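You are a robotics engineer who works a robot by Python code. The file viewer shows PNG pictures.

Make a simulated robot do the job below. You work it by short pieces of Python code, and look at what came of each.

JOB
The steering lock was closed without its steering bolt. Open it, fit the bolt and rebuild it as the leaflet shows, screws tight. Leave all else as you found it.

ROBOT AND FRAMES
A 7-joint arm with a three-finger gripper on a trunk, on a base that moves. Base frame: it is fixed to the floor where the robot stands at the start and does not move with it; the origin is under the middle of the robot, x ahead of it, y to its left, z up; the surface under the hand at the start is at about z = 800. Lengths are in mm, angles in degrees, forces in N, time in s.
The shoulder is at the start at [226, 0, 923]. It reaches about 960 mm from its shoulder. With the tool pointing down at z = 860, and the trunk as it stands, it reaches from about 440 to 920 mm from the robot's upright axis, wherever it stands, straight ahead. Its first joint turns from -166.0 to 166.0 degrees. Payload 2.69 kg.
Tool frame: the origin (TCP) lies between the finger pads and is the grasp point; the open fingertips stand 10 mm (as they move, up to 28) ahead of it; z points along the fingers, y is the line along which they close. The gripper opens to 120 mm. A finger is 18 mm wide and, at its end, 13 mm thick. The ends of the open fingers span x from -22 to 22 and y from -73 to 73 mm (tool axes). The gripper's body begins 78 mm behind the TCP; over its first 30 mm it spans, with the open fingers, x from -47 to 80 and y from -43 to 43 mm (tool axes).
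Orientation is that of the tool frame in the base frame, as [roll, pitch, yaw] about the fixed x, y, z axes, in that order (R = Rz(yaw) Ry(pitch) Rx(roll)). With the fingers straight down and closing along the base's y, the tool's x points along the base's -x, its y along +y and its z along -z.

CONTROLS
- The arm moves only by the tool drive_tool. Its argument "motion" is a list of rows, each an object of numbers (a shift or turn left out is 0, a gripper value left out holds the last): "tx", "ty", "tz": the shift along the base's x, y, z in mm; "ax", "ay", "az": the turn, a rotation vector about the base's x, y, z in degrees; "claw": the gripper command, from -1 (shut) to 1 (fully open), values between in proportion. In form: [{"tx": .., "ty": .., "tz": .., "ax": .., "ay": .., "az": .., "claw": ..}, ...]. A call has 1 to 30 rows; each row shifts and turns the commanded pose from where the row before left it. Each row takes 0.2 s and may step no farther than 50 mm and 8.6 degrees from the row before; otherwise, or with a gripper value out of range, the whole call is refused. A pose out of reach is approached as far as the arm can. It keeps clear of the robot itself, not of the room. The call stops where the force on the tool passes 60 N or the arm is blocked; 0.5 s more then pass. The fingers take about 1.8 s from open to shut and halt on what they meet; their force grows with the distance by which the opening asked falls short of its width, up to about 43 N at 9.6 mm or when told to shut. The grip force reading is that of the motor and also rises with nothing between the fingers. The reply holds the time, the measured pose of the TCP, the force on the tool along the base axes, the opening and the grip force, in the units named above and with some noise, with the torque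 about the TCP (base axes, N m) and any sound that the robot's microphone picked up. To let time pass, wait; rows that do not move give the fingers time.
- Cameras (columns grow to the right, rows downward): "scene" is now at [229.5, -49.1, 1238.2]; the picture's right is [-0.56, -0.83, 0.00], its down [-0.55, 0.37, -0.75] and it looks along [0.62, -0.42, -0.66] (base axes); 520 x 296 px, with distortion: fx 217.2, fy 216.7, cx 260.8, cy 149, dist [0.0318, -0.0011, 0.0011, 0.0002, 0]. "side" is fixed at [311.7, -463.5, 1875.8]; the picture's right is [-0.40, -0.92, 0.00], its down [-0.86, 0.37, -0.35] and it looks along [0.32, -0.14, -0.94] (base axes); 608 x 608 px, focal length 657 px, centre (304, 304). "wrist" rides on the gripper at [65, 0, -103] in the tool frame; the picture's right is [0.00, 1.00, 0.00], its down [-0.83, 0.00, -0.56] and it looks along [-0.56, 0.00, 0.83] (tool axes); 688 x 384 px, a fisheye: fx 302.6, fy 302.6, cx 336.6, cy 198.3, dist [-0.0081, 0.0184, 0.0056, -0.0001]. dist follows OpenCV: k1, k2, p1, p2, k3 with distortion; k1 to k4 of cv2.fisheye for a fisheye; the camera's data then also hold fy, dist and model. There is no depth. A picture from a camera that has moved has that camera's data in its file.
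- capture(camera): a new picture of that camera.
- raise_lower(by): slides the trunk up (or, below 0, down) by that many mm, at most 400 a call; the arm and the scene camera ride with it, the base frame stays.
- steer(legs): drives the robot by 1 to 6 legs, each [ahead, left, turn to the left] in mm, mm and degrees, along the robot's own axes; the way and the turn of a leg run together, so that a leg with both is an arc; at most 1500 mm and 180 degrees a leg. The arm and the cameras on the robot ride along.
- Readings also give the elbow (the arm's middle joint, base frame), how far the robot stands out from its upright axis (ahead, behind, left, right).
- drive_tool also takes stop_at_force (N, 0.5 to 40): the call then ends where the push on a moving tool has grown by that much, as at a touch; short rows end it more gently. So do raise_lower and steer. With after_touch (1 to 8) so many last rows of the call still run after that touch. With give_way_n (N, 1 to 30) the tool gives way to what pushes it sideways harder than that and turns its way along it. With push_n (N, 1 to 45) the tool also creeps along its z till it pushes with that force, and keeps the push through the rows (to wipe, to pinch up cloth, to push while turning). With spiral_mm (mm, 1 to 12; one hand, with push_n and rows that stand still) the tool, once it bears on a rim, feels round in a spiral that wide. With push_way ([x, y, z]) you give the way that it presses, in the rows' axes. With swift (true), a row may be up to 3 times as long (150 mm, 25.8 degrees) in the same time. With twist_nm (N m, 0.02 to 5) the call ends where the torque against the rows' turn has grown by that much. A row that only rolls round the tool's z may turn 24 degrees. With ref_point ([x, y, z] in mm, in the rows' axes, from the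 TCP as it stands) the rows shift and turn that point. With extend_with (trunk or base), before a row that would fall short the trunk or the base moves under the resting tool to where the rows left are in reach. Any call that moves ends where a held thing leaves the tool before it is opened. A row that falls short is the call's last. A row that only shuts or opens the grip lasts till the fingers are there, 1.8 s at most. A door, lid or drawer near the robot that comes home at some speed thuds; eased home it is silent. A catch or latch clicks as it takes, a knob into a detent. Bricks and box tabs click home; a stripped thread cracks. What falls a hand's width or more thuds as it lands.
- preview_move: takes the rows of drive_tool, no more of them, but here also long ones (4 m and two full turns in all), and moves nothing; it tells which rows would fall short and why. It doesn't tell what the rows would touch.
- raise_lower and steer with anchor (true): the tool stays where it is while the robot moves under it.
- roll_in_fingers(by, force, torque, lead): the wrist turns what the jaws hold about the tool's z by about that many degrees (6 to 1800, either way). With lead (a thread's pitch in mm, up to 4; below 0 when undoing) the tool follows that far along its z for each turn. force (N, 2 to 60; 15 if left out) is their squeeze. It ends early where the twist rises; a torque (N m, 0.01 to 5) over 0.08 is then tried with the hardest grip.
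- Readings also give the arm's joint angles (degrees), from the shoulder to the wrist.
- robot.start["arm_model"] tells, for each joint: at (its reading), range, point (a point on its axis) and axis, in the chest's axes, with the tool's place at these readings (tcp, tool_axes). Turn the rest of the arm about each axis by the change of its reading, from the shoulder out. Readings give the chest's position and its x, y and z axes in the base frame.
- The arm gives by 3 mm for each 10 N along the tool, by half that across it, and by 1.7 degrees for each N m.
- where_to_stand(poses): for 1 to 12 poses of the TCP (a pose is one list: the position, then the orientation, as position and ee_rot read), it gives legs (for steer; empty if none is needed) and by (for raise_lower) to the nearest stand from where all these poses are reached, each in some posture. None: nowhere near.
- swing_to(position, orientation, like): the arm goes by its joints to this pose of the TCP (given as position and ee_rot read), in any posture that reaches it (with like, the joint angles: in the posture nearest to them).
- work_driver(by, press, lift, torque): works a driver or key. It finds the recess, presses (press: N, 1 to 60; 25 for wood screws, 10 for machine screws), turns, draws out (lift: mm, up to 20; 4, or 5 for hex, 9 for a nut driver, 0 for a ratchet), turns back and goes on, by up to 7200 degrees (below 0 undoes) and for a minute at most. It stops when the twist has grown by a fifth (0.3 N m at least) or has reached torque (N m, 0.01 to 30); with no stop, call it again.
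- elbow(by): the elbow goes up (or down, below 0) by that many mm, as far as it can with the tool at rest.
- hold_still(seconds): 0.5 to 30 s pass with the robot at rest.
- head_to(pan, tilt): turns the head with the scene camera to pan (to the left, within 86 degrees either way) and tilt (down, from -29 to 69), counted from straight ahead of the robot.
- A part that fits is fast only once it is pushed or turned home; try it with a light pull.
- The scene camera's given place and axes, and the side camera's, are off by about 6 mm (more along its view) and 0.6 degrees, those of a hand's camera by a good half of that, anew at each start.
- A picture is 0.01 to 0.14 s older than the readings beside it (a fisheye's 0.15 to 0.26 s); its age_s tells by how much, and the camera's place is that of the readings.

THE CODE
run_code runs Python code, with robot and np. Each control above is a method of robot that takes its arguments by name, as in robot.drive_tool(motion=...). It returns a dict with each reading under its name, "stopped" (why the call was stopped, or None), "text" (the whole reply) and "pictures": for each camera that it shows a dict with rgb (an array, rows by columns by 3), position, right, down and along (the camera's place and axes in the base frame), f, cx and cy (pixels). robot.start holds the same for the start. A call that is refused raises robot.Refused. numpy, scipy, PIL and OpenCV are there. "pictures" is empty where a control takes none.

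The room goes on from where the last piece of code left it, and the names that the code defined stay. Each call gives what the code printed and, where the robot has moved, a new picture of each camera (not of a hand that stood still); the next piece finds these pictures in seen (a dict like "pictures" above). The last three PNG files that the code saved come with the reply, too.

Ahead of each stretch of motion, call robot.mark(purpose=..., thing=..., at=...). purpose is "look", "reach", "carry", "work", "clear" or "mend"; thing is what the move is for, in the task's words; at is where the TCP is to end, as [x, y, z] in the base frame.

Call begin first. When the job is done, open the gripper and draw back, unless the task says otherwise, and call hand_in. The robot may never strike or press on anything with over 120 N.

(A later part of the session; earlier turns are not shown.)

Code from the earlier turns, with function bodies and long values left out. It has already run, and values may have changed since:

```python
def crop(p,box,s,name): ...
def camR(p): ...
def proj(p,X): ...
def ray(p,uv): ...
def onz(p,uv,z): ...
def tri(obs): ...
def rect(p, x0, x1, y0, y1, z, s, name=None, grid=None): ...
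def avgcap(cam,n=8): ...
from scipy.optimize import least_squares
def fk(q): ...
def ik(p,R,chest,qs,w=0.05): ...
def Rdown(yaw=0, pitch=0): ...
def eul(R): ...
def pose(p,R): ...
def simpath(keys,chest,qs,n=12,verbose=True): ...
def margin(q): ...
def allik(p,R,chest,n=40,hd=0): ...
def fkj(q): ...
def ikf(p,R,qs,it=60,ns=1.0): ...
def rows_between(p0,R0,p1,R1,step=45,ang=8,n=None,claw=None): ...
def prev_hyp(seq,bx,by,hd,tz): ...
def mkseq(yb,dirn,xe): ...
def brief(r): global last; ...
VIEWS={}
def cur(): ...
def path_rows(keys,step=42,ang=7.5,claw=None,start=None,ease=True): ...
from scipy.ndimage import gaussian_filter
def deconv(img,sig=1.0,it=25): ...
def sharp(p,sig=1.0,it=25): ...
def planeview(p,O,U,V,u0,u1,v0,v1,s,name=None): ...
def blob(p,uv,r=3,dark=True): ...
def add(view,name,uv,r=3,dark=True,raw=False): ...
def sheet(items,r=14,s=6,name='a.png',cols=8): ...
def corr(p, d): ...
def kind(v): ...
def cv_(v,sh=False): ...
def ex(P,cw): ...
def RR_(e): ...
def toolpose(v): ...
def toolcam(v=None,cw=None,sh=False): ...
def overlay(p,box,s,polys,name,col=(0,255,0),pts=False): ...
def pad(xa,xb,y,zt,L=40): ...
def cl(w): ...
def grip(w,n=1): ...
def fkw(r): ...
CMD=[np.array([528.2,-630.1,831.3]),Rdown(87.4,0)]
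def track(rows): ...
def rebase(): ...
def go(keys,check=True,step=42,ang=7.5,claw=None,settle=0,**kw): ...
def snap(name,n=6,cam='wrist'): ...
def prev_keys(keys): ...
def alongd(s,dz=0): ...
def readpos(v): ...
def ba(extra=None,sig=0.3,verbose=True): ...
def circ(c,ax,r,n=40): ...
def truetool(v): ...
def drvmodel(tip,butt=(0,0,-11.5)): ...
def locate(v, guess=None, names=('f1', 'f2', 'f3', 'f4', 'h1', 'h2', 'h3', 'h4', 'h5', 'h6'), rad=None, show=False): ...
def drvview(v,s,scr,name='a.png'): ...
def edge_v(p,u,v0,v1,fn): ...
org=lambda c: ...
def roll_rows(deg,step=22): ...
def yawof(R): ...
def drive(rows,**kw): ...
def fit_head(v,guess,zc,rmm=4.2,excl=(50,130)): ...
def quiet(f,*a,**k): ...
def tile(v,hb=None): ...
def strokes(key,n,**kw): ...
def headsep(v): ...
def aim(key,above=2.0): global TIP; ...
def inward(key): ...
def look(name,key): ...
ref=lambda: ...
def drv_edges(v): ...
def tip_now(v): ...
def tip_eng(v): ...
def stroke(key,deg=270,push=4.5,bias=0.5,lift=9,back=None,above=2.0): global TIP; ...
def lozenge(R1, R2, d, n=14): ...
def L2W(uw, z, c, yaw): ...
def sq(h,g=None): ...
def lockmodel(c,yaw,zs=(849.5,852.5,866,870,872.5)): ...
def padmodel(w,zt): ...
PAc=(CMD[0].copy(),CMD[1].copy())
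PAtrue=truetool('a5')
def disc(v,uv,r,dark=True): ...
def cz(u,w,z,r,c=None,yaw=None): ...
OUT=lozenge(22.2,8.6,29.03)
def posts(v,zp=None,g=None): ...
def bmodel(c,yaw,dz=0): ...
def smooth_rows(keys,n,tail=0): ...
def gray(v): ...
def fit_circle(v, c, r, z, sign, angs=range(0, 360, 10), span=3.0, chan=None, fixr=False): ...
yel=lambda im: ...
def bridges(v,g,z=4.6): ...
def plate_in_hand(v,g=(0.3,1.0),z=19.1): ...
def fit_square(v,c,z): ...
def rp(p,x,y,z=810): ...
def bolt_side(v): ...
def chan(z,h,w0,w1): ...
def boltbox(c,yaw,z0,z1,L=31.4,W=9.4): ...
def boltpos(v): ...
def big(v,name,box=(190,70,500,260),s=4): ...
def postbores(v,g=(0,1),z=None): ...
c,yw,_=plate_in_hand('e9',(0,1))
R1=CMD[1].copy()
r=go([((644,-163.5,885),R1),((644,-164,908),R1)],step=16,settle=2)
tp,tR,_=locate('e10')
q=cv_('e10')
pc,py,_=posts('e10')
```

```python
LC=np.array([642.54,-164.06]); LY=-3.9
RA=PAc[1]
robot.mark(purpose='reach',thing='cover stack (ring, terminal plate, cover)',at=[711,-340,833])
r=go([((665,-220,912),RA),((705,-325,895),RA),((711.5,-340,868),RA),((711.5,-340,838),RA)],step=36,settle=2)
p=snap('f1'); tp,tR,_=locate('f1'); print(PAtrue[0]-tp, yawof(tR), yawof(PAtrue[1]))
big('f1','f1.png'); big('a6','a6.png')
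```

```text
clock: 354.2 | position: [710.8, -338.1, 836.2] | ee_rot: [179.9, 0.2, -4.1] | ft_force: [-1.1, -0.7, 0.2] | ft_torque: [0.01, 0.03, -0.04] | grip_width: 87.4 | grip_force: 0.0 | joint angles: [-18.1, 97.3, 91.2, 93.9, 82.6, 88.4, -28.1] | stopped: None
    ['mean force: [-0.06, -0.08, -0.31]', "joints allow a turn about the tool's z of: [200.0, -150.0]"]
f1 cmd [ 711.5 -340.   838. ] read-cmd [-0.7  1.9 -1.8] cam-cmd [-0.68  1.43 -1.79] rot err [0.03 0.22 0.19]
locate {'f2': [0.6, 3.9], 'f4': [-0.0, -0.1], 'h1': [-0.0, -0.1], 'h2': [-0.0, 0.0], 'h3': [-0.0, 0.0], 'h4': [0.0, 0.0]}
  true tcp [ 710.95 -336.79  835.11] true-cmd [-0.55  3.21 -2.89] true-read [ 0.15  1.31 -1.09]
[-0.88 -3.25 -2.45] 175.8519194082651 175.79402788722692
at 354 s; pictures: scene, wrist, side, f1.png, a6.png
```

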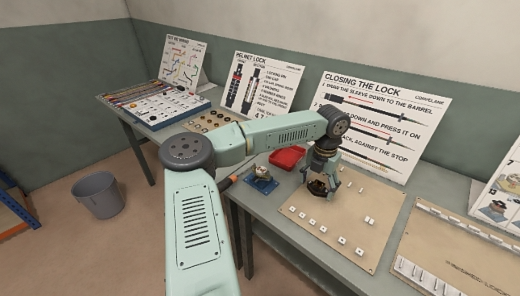

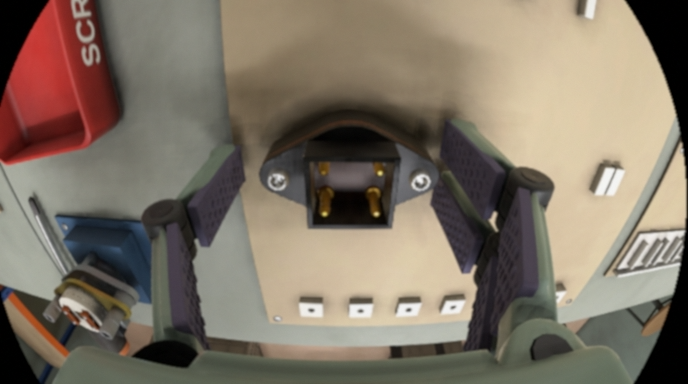

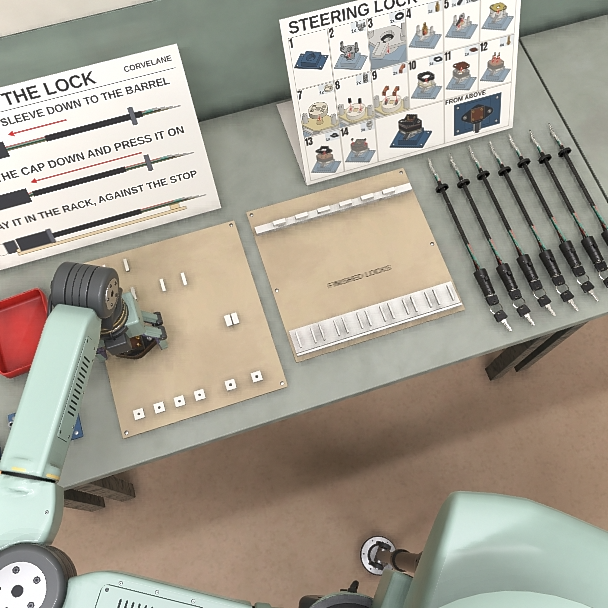

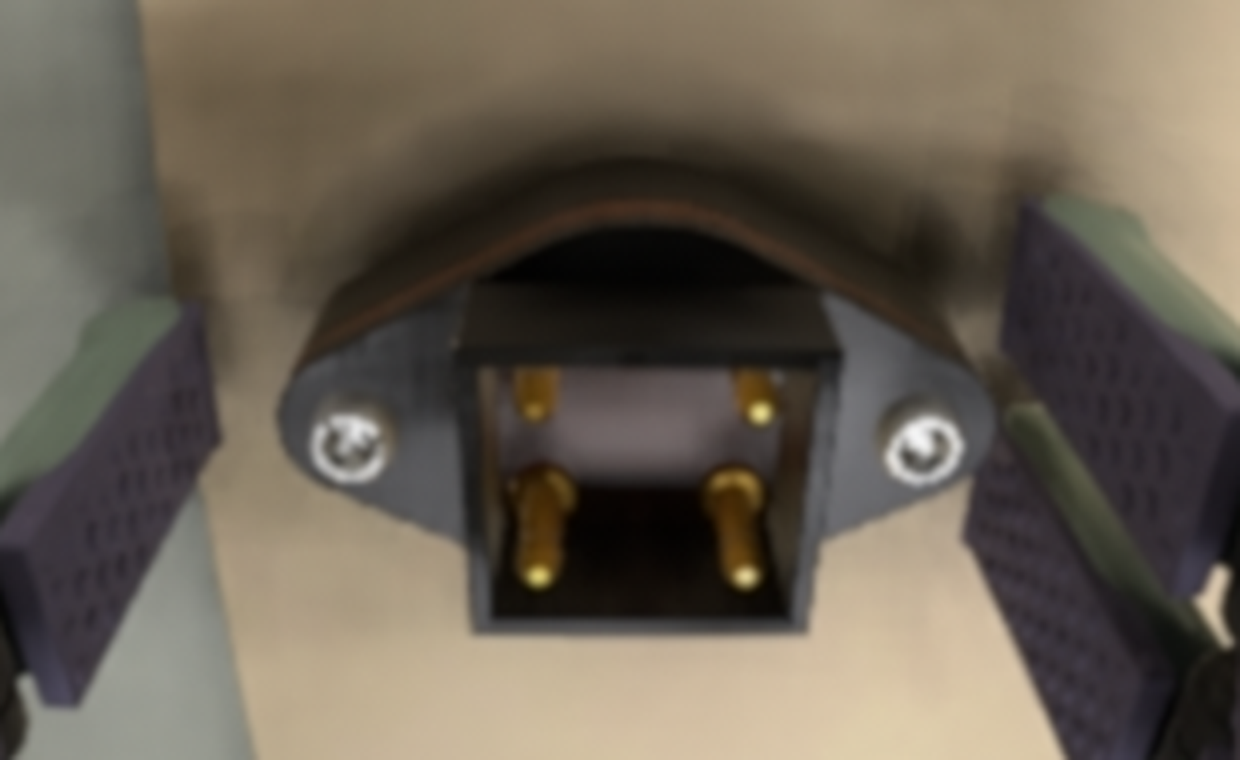

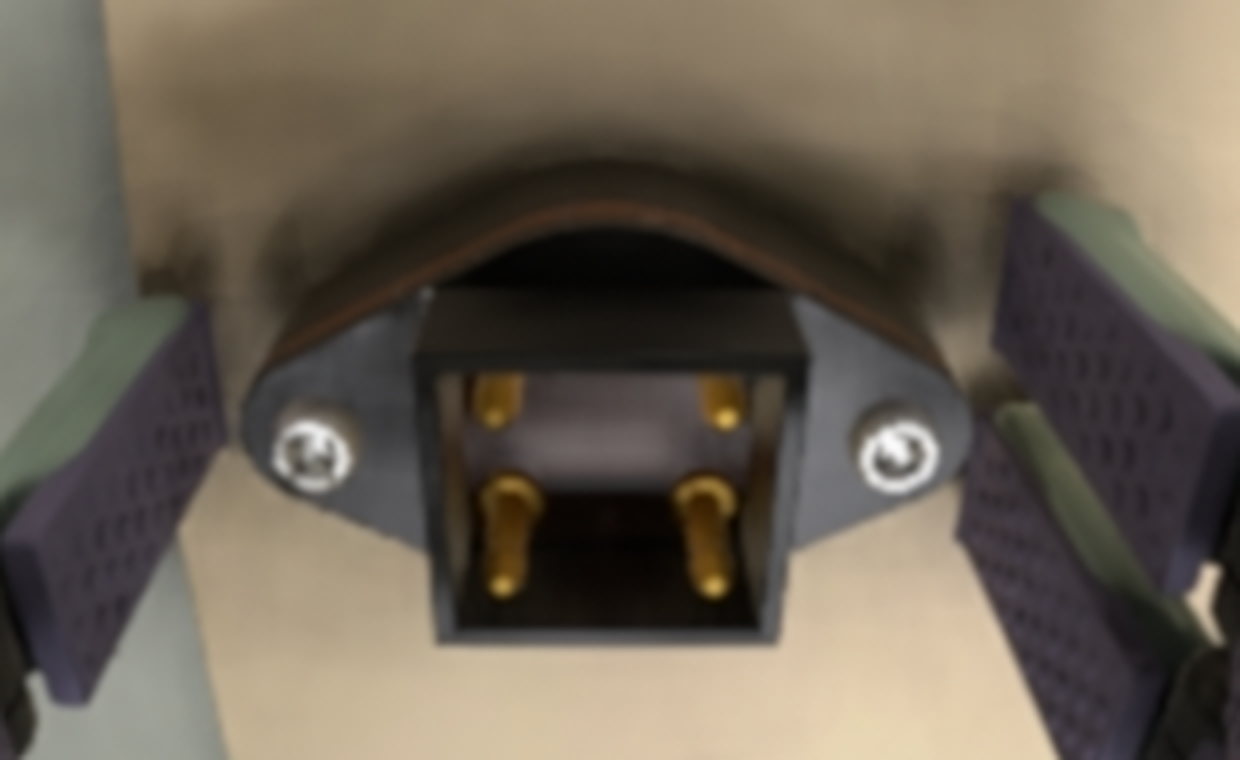

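```python
r=drive([dict(tx=-0.4,ty=-1.5,tz=-1.2,claw=cl(83)),dict(tx=-0.3,ty=-1.3,tz=-1.2),dict(tx=0.),dict(tx=0.)])
p=snap('f2'); tp,tR,_=locate('f2'); print(PAtrue[0]-tp, yawof(tR), yawof(PAtrue[1]))
def relpose(v,vr,z=7.5,poly=None,show=False):
    # pose of the cover's top face in view v relative to reference view vr (tool frame): dx,dy,dz,yaw by edge-image alignment
    def E(v):
        g=np.log(VIEWS[v]['rgbf'].mean(2).astype(np.float32)+12); return gaussian_filter(g,0.8)-gaussian_filter(g,3.0)
    A,B=E(vr),E(v); tc=toolcam(v)
    P=[]
    # outline of cover top (ends, near sides), shroud's top rim
    xs,ys=np.meshgrid(np.arange(-20,20,0.4),np.arange(-39,41,0.4)); xs=xs.ravel(); ys=ys.ravel()
    m=(np.abs(ys-1)>20)&(xs<2)
    from scipy.spatial import cKDTree
    o=np.array(OUT); oo=np.concatenate([np.linspace(o[i],o[i+1],20) for i in range(len(o)-1)]); oo=np.stack([oo[:,1]+0.45,oo[:,0]+1.0],1)
    d,_=cKDTree(oo).query(np.stack([xs,ys],1)); m&=d<1.8
    m&=np.abs(ys-1)<35
    P1=np.stack([xs[m],ys[m],np.full(m.sum(),z)],1)
    rim=(np.abs(np.maximum(np.abs(xs-0.45)-14.5,np.abs(ys-1)-15.5)+0.8)<2.0)
    P2=np.stack([xs[rim],ys[rim],np.full(rim.sum(),z-15)],1)
    P=np.concatenate([P1,P2])
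    def samp(I,P):
        uv=proj(tc,P); return map_coordinates(I,[uv[:,1],uv[:,0]],order=3,prefilter=False)
    a=samp(A,P)
    def f(x):
        c,s=np.cos(np.radians(x[3])),np.sin(np.radians(x[3])); Q=P.copy(); Q[:,0]=c*P[:,0]-s*P[:,1]+x[0]; Q[:,1]=s*P[:,0]+c*P[:,1]+x[1]; Q[:,2]+=x[2]
        return samp(B,Q)-a
    best=None
    for g in ([0,0,0,0],[0,1.5,0,0],[0,-1.5,0,0],[1.5,0,0,0],[-1.5,0,0,0],[0,3,2,0]):
        s=least_squares(f,np.array(g,float)+1e-3,loss='soft_l1',f_scale=0.05,diff_step=None,x_scale=1.0,method='trf')
        if best is None or s.cost<best.cost: best=s
    print(v,'vs',vr,'part shifted in tool by',best.x,'rms',np.sqrt(np.mean(best.fun**2)).round(3))
    return best.x
from scipy.ndimage import map_coordinates
for v in ('f1','f2','a5','a4','a3'): relpose(v,'a6')
big('f2','f2.png')
```

```text
clock: 355.0 | position: [709.9, -340.4, 833.6] | ee_rot: [179.9, 0.2, -4.1] | ft_force: [-0.7, -0.3, -0.1] | ft_torque: [0.01, -0.01, -0.03] | grip_width: 82.8 | grip_force: 0.1 | joint angles: [-18.0, 97.2, 91.3, 94.4, 82.8, 88.2, -28.8] | stopped: None
    ['mean force: [0.05, -0.08, -0.41]', "joints allow a turn about the tool's z of: [200.0, -150.0]"]
f2 cmd [ 710.8 -342.8  835.6] read-cmd [-0.9  2.4 -2. ] cam-cmd [-1.48  0.82 -2.69] rot err [0.01 0.05 0.26]
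locate {'f2': [1.8, 4.0], 'f3': [-0.0, 0.1], 'f4': [-0.0, -0.2], 'h1': [0.1, -0.1], 'h2': [-0.1, 0.1], 'h3': [0.0, -0.0], 'h4': [0.0, 0.0]}
  true tcp [ 709.7  -340.76  833.86] true-cmd [-1.1   2.04 -1.74] true-read [-0.2  -0.36  0.26]
[ 0.38  0.71 -1.19] 175.85439540864542 175.79402788722692
f1 vs a6 part shifted in tool by [-0.39  3.18  2.1   0.09] rms 0.06
f2 vs a6 part shifted in tool by [ 0.24 -0.71  1.07 -0.06] rms 0.045
a5 vs a6 part shifted in tool by [-0.07  0.02 -0.17  0.04] rms 0.041
a4 vs a6 part shifted in tool by [ 0.25 -0.03 -0.39 -0.05] rms 0.109
a3 vs a6 part shifted in tool by [-0.12  0.03  0.06  0.03] rms 0.131
at 355 s; pictures: scene, wrist, side, f2.png
```

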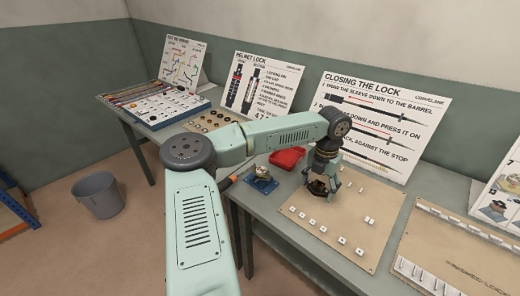

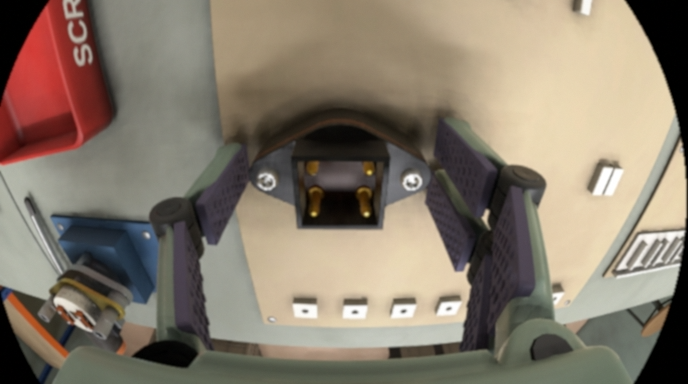

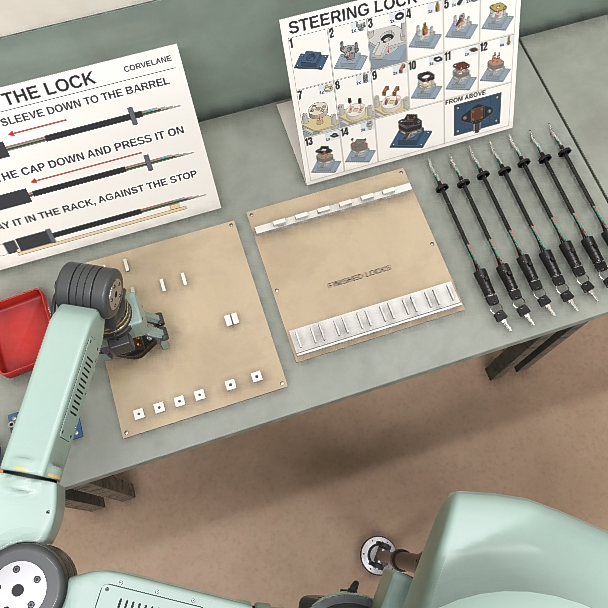

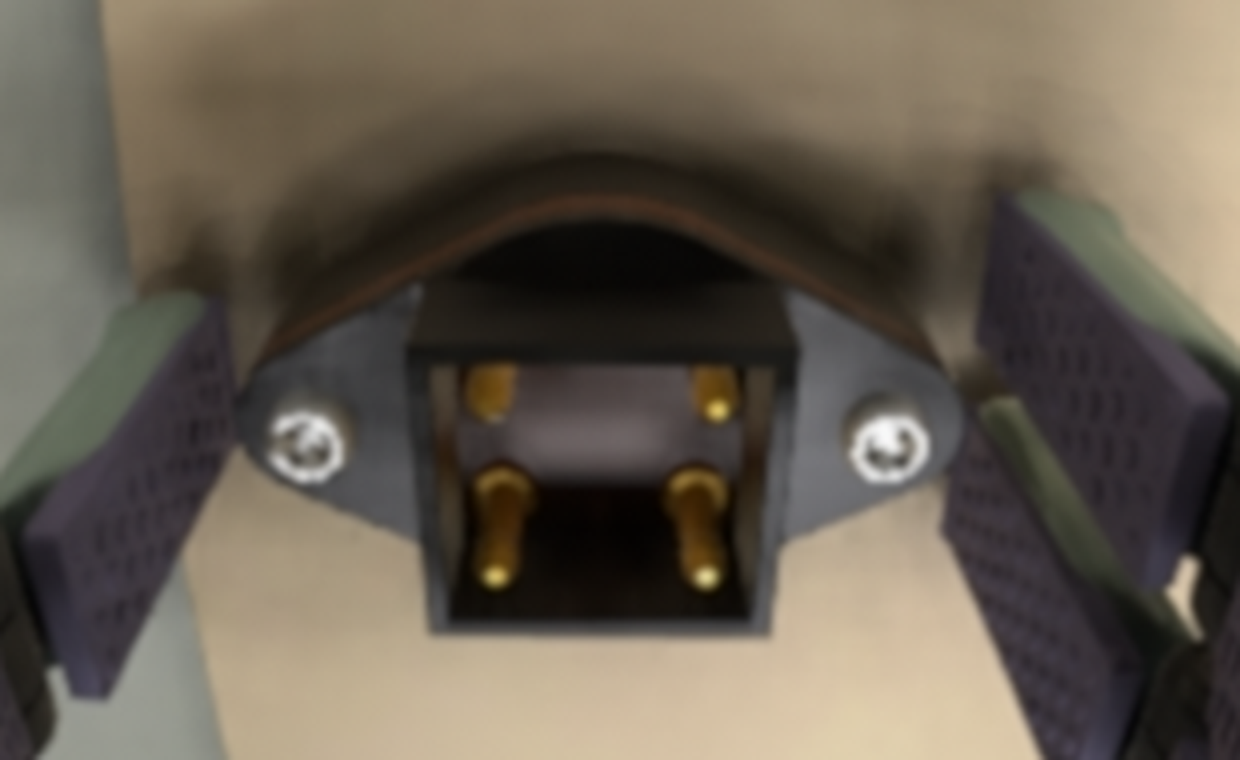

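```python
r=drive([dict(ty=0.25,tz=-0.9,claw=cl(78)),dict(tx=0.),dict(claw=cl(68)),dict(claw=cl(63)),dict(tx=0.),dict(tx=0.)])
p=snap('f3'); tp,tR,_=locate('f3'); print(PAtrue[0]-tp, yawof(tR))
relpose('f3','a6'); relpose('f3','a5')
big('f3','f3.png'); big('a4','a4.png')
```

```text
clock: 357.2 | position: [712.2, -340.6, 831.3] | ee_rot: [179.9, 0.2, -4.1] | ft_force: [0.1, 0.1, -0.1] | ft_torque: [-0.03, -0.01, -0.01] | grip_width: 74.1 | grip_force: 41.7 | joint angles: [-17.9, 97.2, 91.4, 94.3, 82.8, 88.1, -28.7] | stopped: None
    ['mean force: [0.03, -0.2, 0.32]', "joints allow a turn about the tool's z of: [200.0, -150.0]"]
f3 cmd [ 710.8  -342.55  834.7 ] read-cmd [ 1.4   1.95 -3.4 ] cam-cmd [-0.48  1.73 -1.85] rot err [ 0.05 -0.    0.17]
locate {'f1': [-0.6, -1.1], 'f2': [1.6, 3.5], 'f3': [-0.0, 0.0], 'f4': [0.0, -0.1], 'h1': [0.0, -0.0], 'h2': [0.0, -0.1], 'h3': [0.0, 0.1], 'h4': [0.1, 0.0], 'h6': [-0.2, -0.0]}
  true tcp [ 710.13 -340.75  832.93] true-cmd [-0.67  1.8  -1.77] true-read [-2.07 -0.15  1.63]
[-0.05  0.7  -0.27] 175.79443989575154
f3 vs a6 part shifted in tool by [0.3  0.01 0.05 0.07] rms 0.042
f3 vs a5 part shifted in tool by [ 0.38 -0.02  0.23  0.1 ] rms 0.034
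at 357 s; pictures: scene, wrist, side, f3.png, a4.png
```

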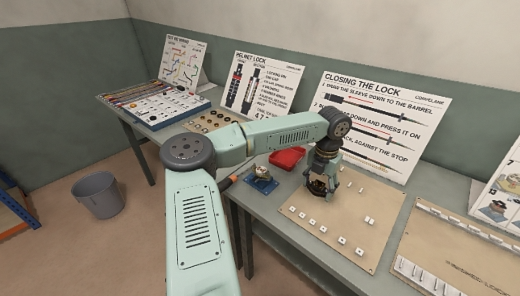

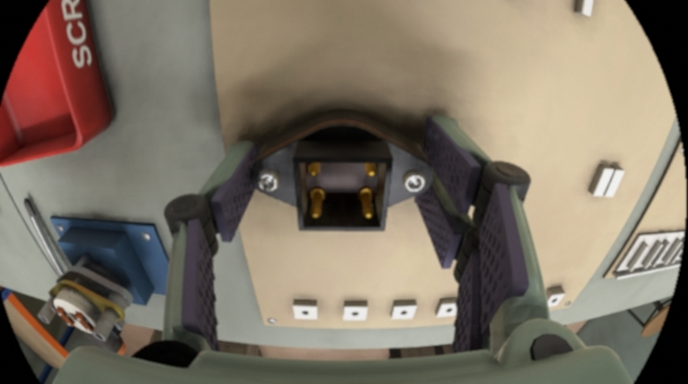

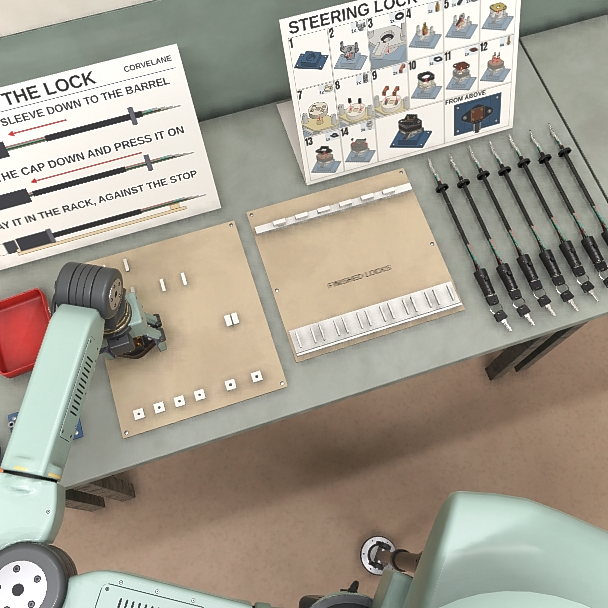

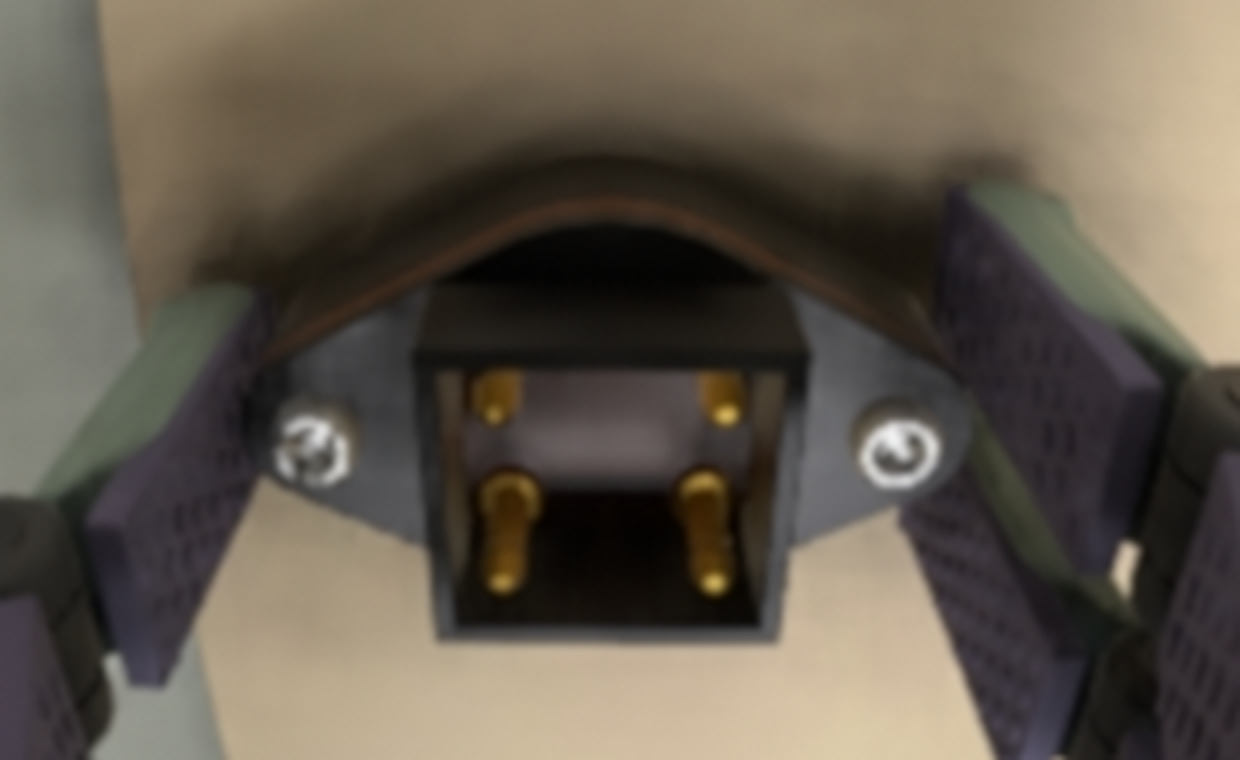

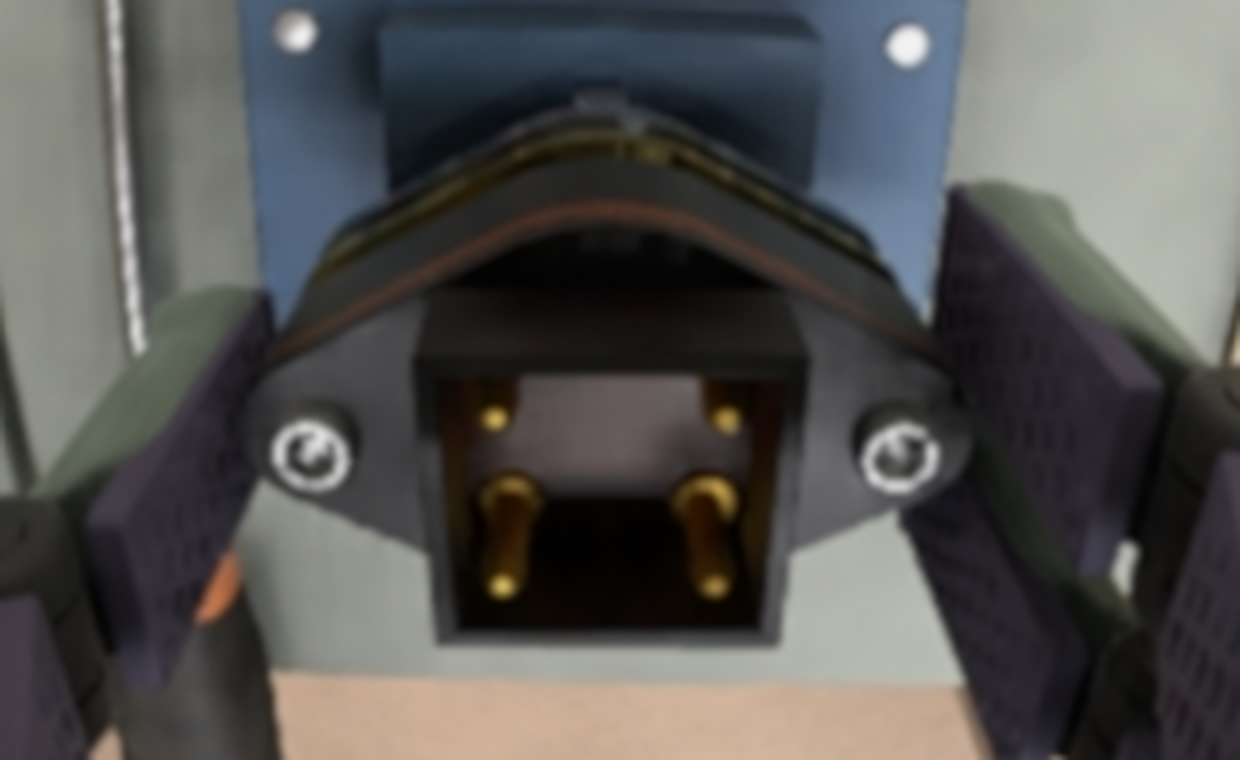

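```python
R1=Rdown(180-4.1); R0=CMD[1]
tgt=np.array([643.2,-163.8,903.5])
robot.mark(purpose='carry',thing='cover stack (ring, terminal plate, cover)',at=[641.8,-163.1,877.8])
keys=[((710.6,-342.2,862),R0),((703,-320,902),R0),((675,-245,921),R1),((650,-182,921),R1),((643.8,-165.5,913),R1),(tgt,R1)]
rows=smooth_rows(keys,16,2)
print(robot.preview_move(motion=rows)['text'][:100]); print(max(np.linalg.norm([r.get('tx',0),r.get('ty',0),r.get('tz',0)]) for r in rows))
r=drive(rows)
p=snap('f4'); tp,tR,_=locate('f4'); x=relpose('f4','a4'); 
def Aerr(v):
    tp,tR=truetool(v); part=tp+tR@np.array([0.75,0.98,28.3]); print('ring bottom centre',part,'to lock',LC-part[:2],'yaw',yawof(tR)-180,LY, 'tilt',tR[:2,2]*57.3); return LC-part[:2]
Aerr('f4')
locate('a4'); locate('a3'); 
for v in ('a3','a4'):
    tp,tR=truetool(v); print(v,tp+tR@np.array([0.45,0.98,28.3]),yawof(tR))
big('f4','f4.png')
```

```text
every row is in reach
25.749500328950493
clock: 360.9 | position: [641.2, -163.4, 902.3] | ee_rot: [179.9, 0.2, -4.1] | ft_force: [0.5, -0.5, 0.3] | ft_torque: [-0.01, 0.03, 0.0] | grip_width: 74.1 | grip_force: 41.3 | joint angles: [-36.6, 100.3, 84.8, 90.0, 79.6, 95.2, -6.9] | stopped: None
    ['mean force: [0.03, 0.56, -0.39]', "joints allow a turn about the tool's z of: [180.0, -170.0]"]
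f4 cmd [ 643.2 -163.8  903.5] read-cmd [-2.   0.4 -1.2] cam-cmd [-3.12 -0.66 -1.35] rot err [ 0.02  0.08 -0.13]
locate {'f3': [0.4, 0.4], 'f4': [-0.1, -0.1], 'h1': [-0.1, 0.0], 'h2': [-0.1, -0.0], 'h3': [0.1, -0.0], 'h4': [0.2, 0.0], 'h5': [-0.1, -0.0], 'h6': [0.0, -0.0]}
  true tcp [ 641.02 -163.51  902.74] true-cmd [-2.18  0.29 -0.76] true-read [-0.18 -0.11  0.44]
f4 vs a4 part shifted in tool by [ 0.46 -0.04  0.07  0.11] rms 0.046
ring bottom centre [ 641.66 -164.52  874.44] to lock [0.88 0.46] yaw -4.224913860348835 -3.9 tilt [-0.07  0.04]
locate {'f3': [0.3, 0.4], 'f4': [-0.1, -0.1], 'h1': [-0.2, 0.1], 'h2': [-0.1, -0.0], 'h3': [0.0, 0.1], 'h4': [0.2, -0.0], 'h5': [-0.1, -0.0], 'h6': [0.0, -0.1]}
  true tcp [ 642.82 -163.88  886.52] true-cmd [ -0.38  -0.08 -16.98] true-read [-0.78  0.62  1.52]
locate {'f3': [0.1, 0.5], 'f4': [-0.7, 0.0], 'h1': [-0.1, -0.1], 'h2': [-0.1, -0.1], 'h3': [0.1, -0.1], 'h4': [0.0, 0.1], 'h5': [-0.1, -0.0], 'h6': [0.0, 0.0]}
  true tcp [ 642.29 -163.77  877.78] true-cmd [ -0.91   0.03 -25.72] true-read [-0.31  0.43 -0.02]
a3 [ 642.58 -164.68  849.48] 175.75371497230583
a4 [ 643.13 -164.79  858.22] 175.74305134076388
at 361 s; pictures: scene, wrist, side, f4.png
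```

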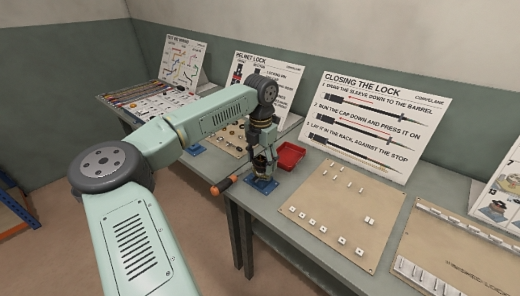

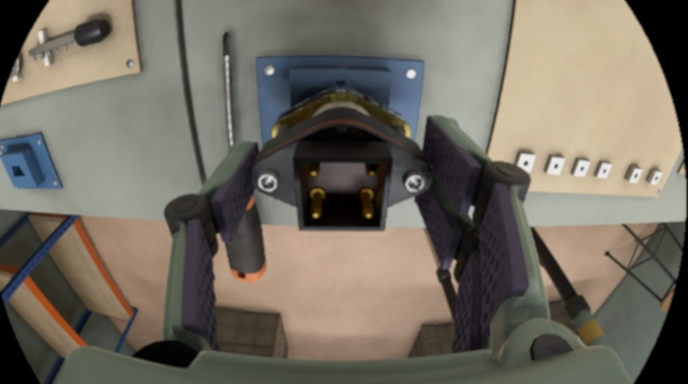

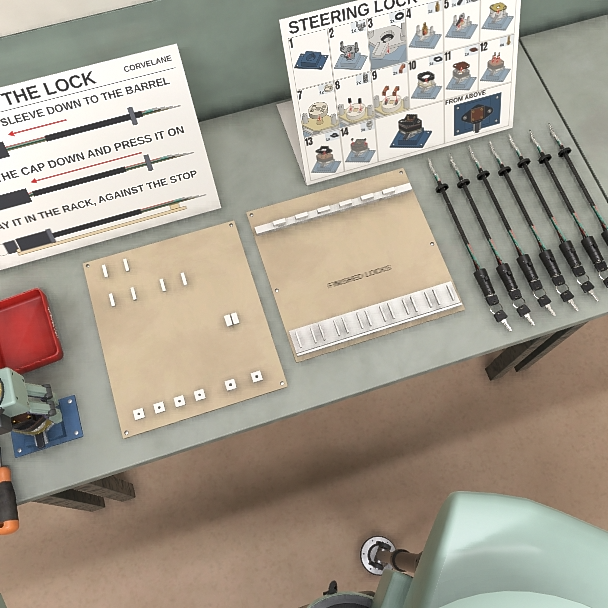

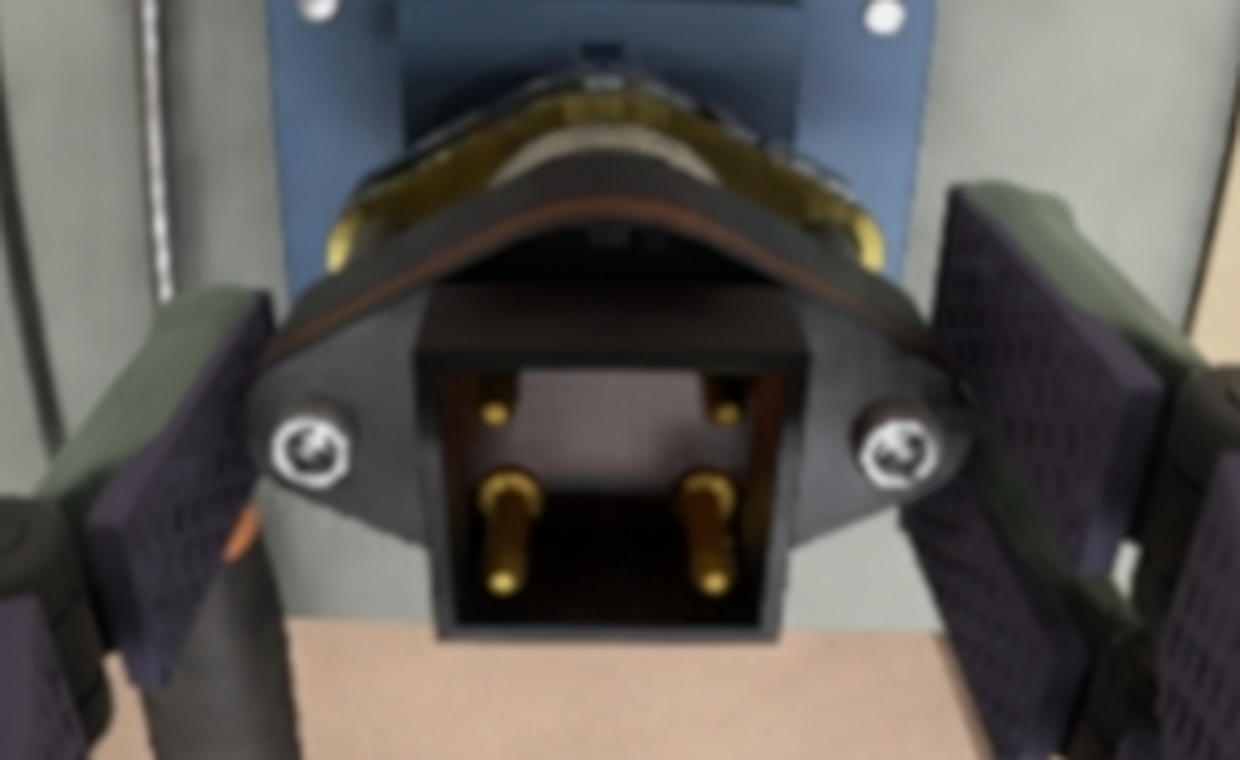

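```python
r=drive([dict(tx=0.3,ty=0.15,tz=-2.0,az=0.15),dict(tx=0.1,ty=0.05,tz=-2.2,az=0.05),dict(tx=0.),dict(tx=0.)],stop_at_force=3)
p=snap('f5'); tp,tR,_=locate('f5'); x=relpose('f5','a4'); e=Aerr('f5')
```

```text
clock: 361.9 | position: [642.2, -163.6, 898.6] | ee_rot: [179.9, 0.2, -4.1] | ft_force: [-0.2, -0.2, -0.4] | ft_torque: [0.01, 0.01, 0.0] | grip_width: 74.1 | grip_force: 41.2 | joint angles: [-36.4, 100.0, 85.2, 90.0, 79.9, 94.8, -6.9] | stopped: None
    ['mean force: [-0.08, 0.15, -0.63]', "joints allow a turn about the tool's z of: [180.0, -170.0]"]
f5 cmd [ 643.6 -163.6  899.3] read-cmd [-1.4 -0.  -0.7] cam-cmd [-2.01 -0.14 -0.96] rot err [ 0.04  0.07 -0.31]
locate {'f3': [0.4, 0.4], 'f4': [-0.1, -0.1], 'h1': [-0.1, 0.0], 'h2': [-0.0, -0.1], 'h3': [0.1, -0.1], 'h4': [0.1, -0.0], 'h5': [-0.1, 0.0], 'h6': [-0.0, 0.0]}
  true tcp [ 642.03 -163.81  898.67] true-cmd [-1.57 -0.21 -0.63] true-read [-0.17 -0.21  0.07]
f5 vs a4 part shifted in tool by [ 0.43 -0.03  0.14  0.11] rms 0.043
ring bottom centre [ 642.67 -164.81  870.37] to lock [-0.13  0.75] yaw -4.2086177483322444 -3.9 tilt [-0.06  0.05]
at 362 s; pictures: scene, wrist, side
```

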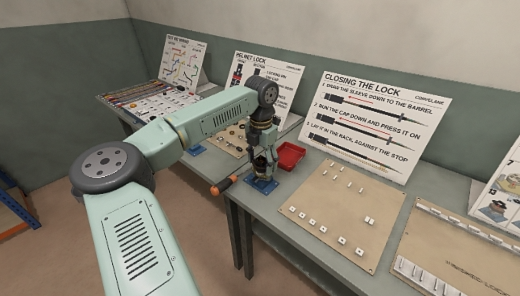

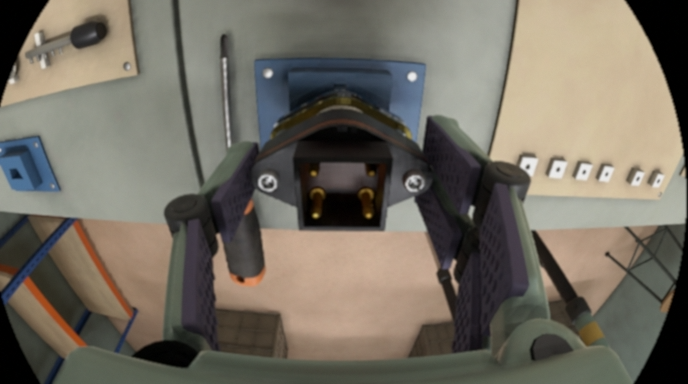

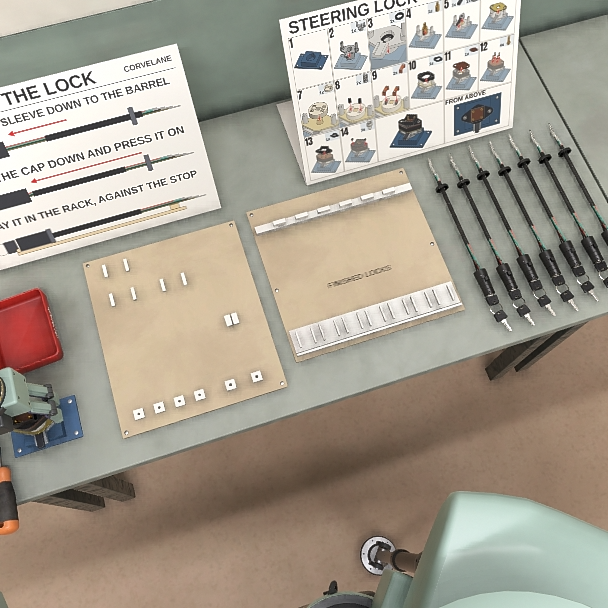

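```python
r=drive([dict(tx=-0.1,ty=0.4,tz=-0.4,az=0.15),dict(tz=-0.6),dict(tz=-0.8),dict(tz=-1.0),dict(tz=-1.0),dict(tz=-1.5),dict(tz=-2),dict(tz=-2),dict(tx=0.),dict(tx=0.)],stop_at_force=3)
p=snap('f6'); tp,tR,_=locate('f6'); x=relpose('f6','a4'); e=Aerr('f6'); big('f6','f6.png')
```

```text
clock: 364.1 | position: [643.1, -162.4, 889.0] | ee_rot: [179.9, 0.1, -3.7] | ft_force: [-0.6, -0.4, 0.3] | ft_torque: [0.01, -0.04, 0.0] | grip_width: 74.1 | grip_force: 41.1 | joint angles: [-36.5, 99.3, 86.0, 90.4, 80.5, 94.0, -7.5] | stopped: None
    ['mean force: [-0.06, 0.1, -0.71]', "joints allow a turn about the tool's z of: [180.0, -170.0]"]
f6 cmd [ 643.5 -163.2  890. ] read-cmd [-0.4  0.8 -1. ] cam-cmd [-2.87 -0.79 -1.84] rot err [-0.01  0.09  0.03]
locate {'f3': [0.3, 0.3], 'f4': [-0.1, -0.0], 'h1': [-0.0, -0.1], 'h2': [-0.1, -0.1], 'h3': [0.1, -0.1], 'h4': [0.1, 0.0], 'h5': [-0.0, -0.1], 'h6': [-0.1, 0.1]}
  true tcp [ 641.84 -163.01  888.29] true-cmd [-1.66  0.19 -1.71] true-read [-1.26 -0.61 -0.71]
f6 vs a4 part shifted in tool by [ 0.43 -0.04  0.14  0.12] rms 0.041
ring bottom centre [ 642.48 -164.01  859.98] to lock [ 0.06 -0.05] yaw -3.6976071203505967 -3.9 tilt [-0.07  0.06]
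at 364 s; pictures: scene, wrist, side, f6.png
```

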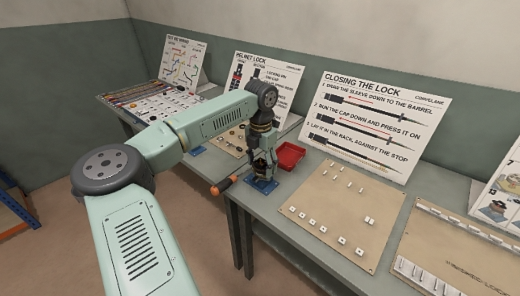

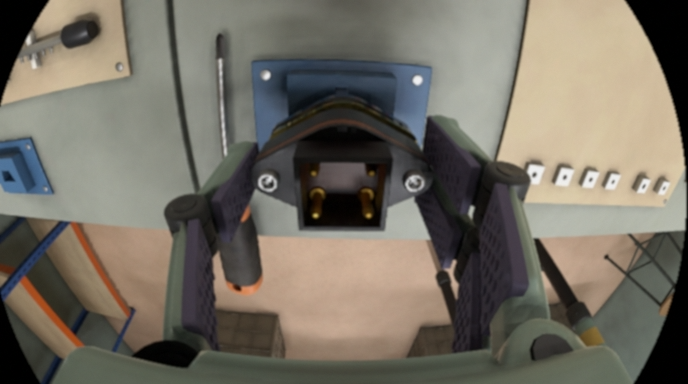

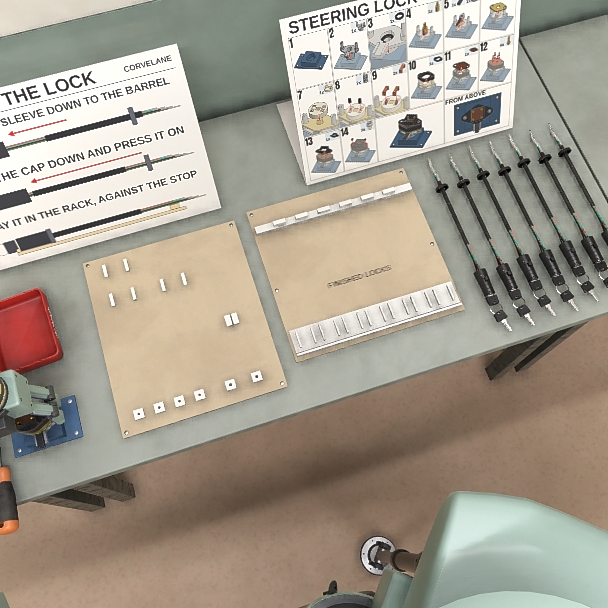

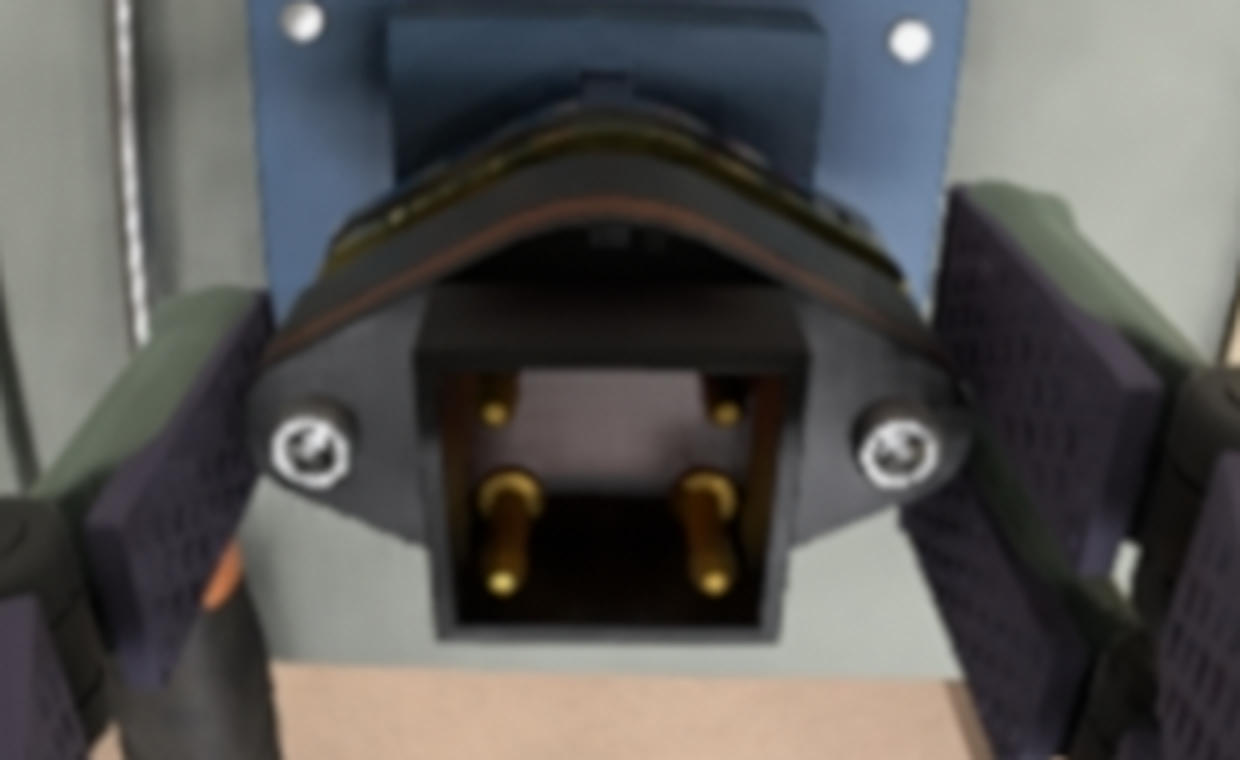

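```python
r=drive([dict(tz=-2.0)]*2+[dict(tz=-1.5)]*3+[dict(tz=-1.0)]*6,stop_at_force=4)
if not r.get('stopped'): r=drive([dict(tx=0.)]*2)
p=snap('f7'); tp,tR,_=locate('f7'); x=relpose('f7','a4'); e=Aerr('f7'); big('f7','f7.png'); big('a3','a3.png')
```

```text
clock: 366.7 | position: [642.8, -164.0, 878.3] | ee_rot: [179.9, 0.1, -3.7] | ft_force: [-0.4, 0.9, -0.8] | ft_torque: [-0.01, -0.03, 0.03] | grip_width: 74.1 | grip_force: 41.1 | joint angles: [-36.5, 98.6, 86.7, 90.7, 81.3, 93.2, -7.6] | stopped: stopped in row 11: the force on the tool changed by as much as was asked; the commanded pose now lies on the row's line, as far along as the tool got
    ["joints allow a turn about the tool's z of: [180.0, -170.0]", "stopped in row 11: the force on the tool changed by as much as was asked; the commanded pose now lies on the row's line, as far along as the tool got"]
f7 cmd [ 643.5 -163.2  878.3] read-cmd [-0.7 -0.8  0. ] cam-cmd [-1.06 -0.76 -0.95] rot err [0.08 0.08 0.15]
locate {'f3': [0.1, 0.4], 'f4': [-0.7, -0.1], 'h1': [-0.1, -0.1], 'h2': [-0.1, -0.0], 'h3': [0.1, 0.0], 'h4': [0.1, 0.0], 'h5': [-0.1, -0.0], 'h6': [0.0, 0.1]}
  true tcp [ 642.35 -163.27  878.06] true-cmd [-1.15 -0.07 -0.24] true-read [-0.45  0.73 -0.24]
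f7 vs a4 part shifted in tool by [ 0.31 -0.02  0.02  0.15] rms 0.095
ring bottom centre [ 643.   -164.26  849.75] to lock [-0.46  0.2 ] yaw -3.711009619794453 -3.9 tilt [-0.08  0.08]
at 367 s; pictures: scene, wrist, side, f7.png, a3.png
```

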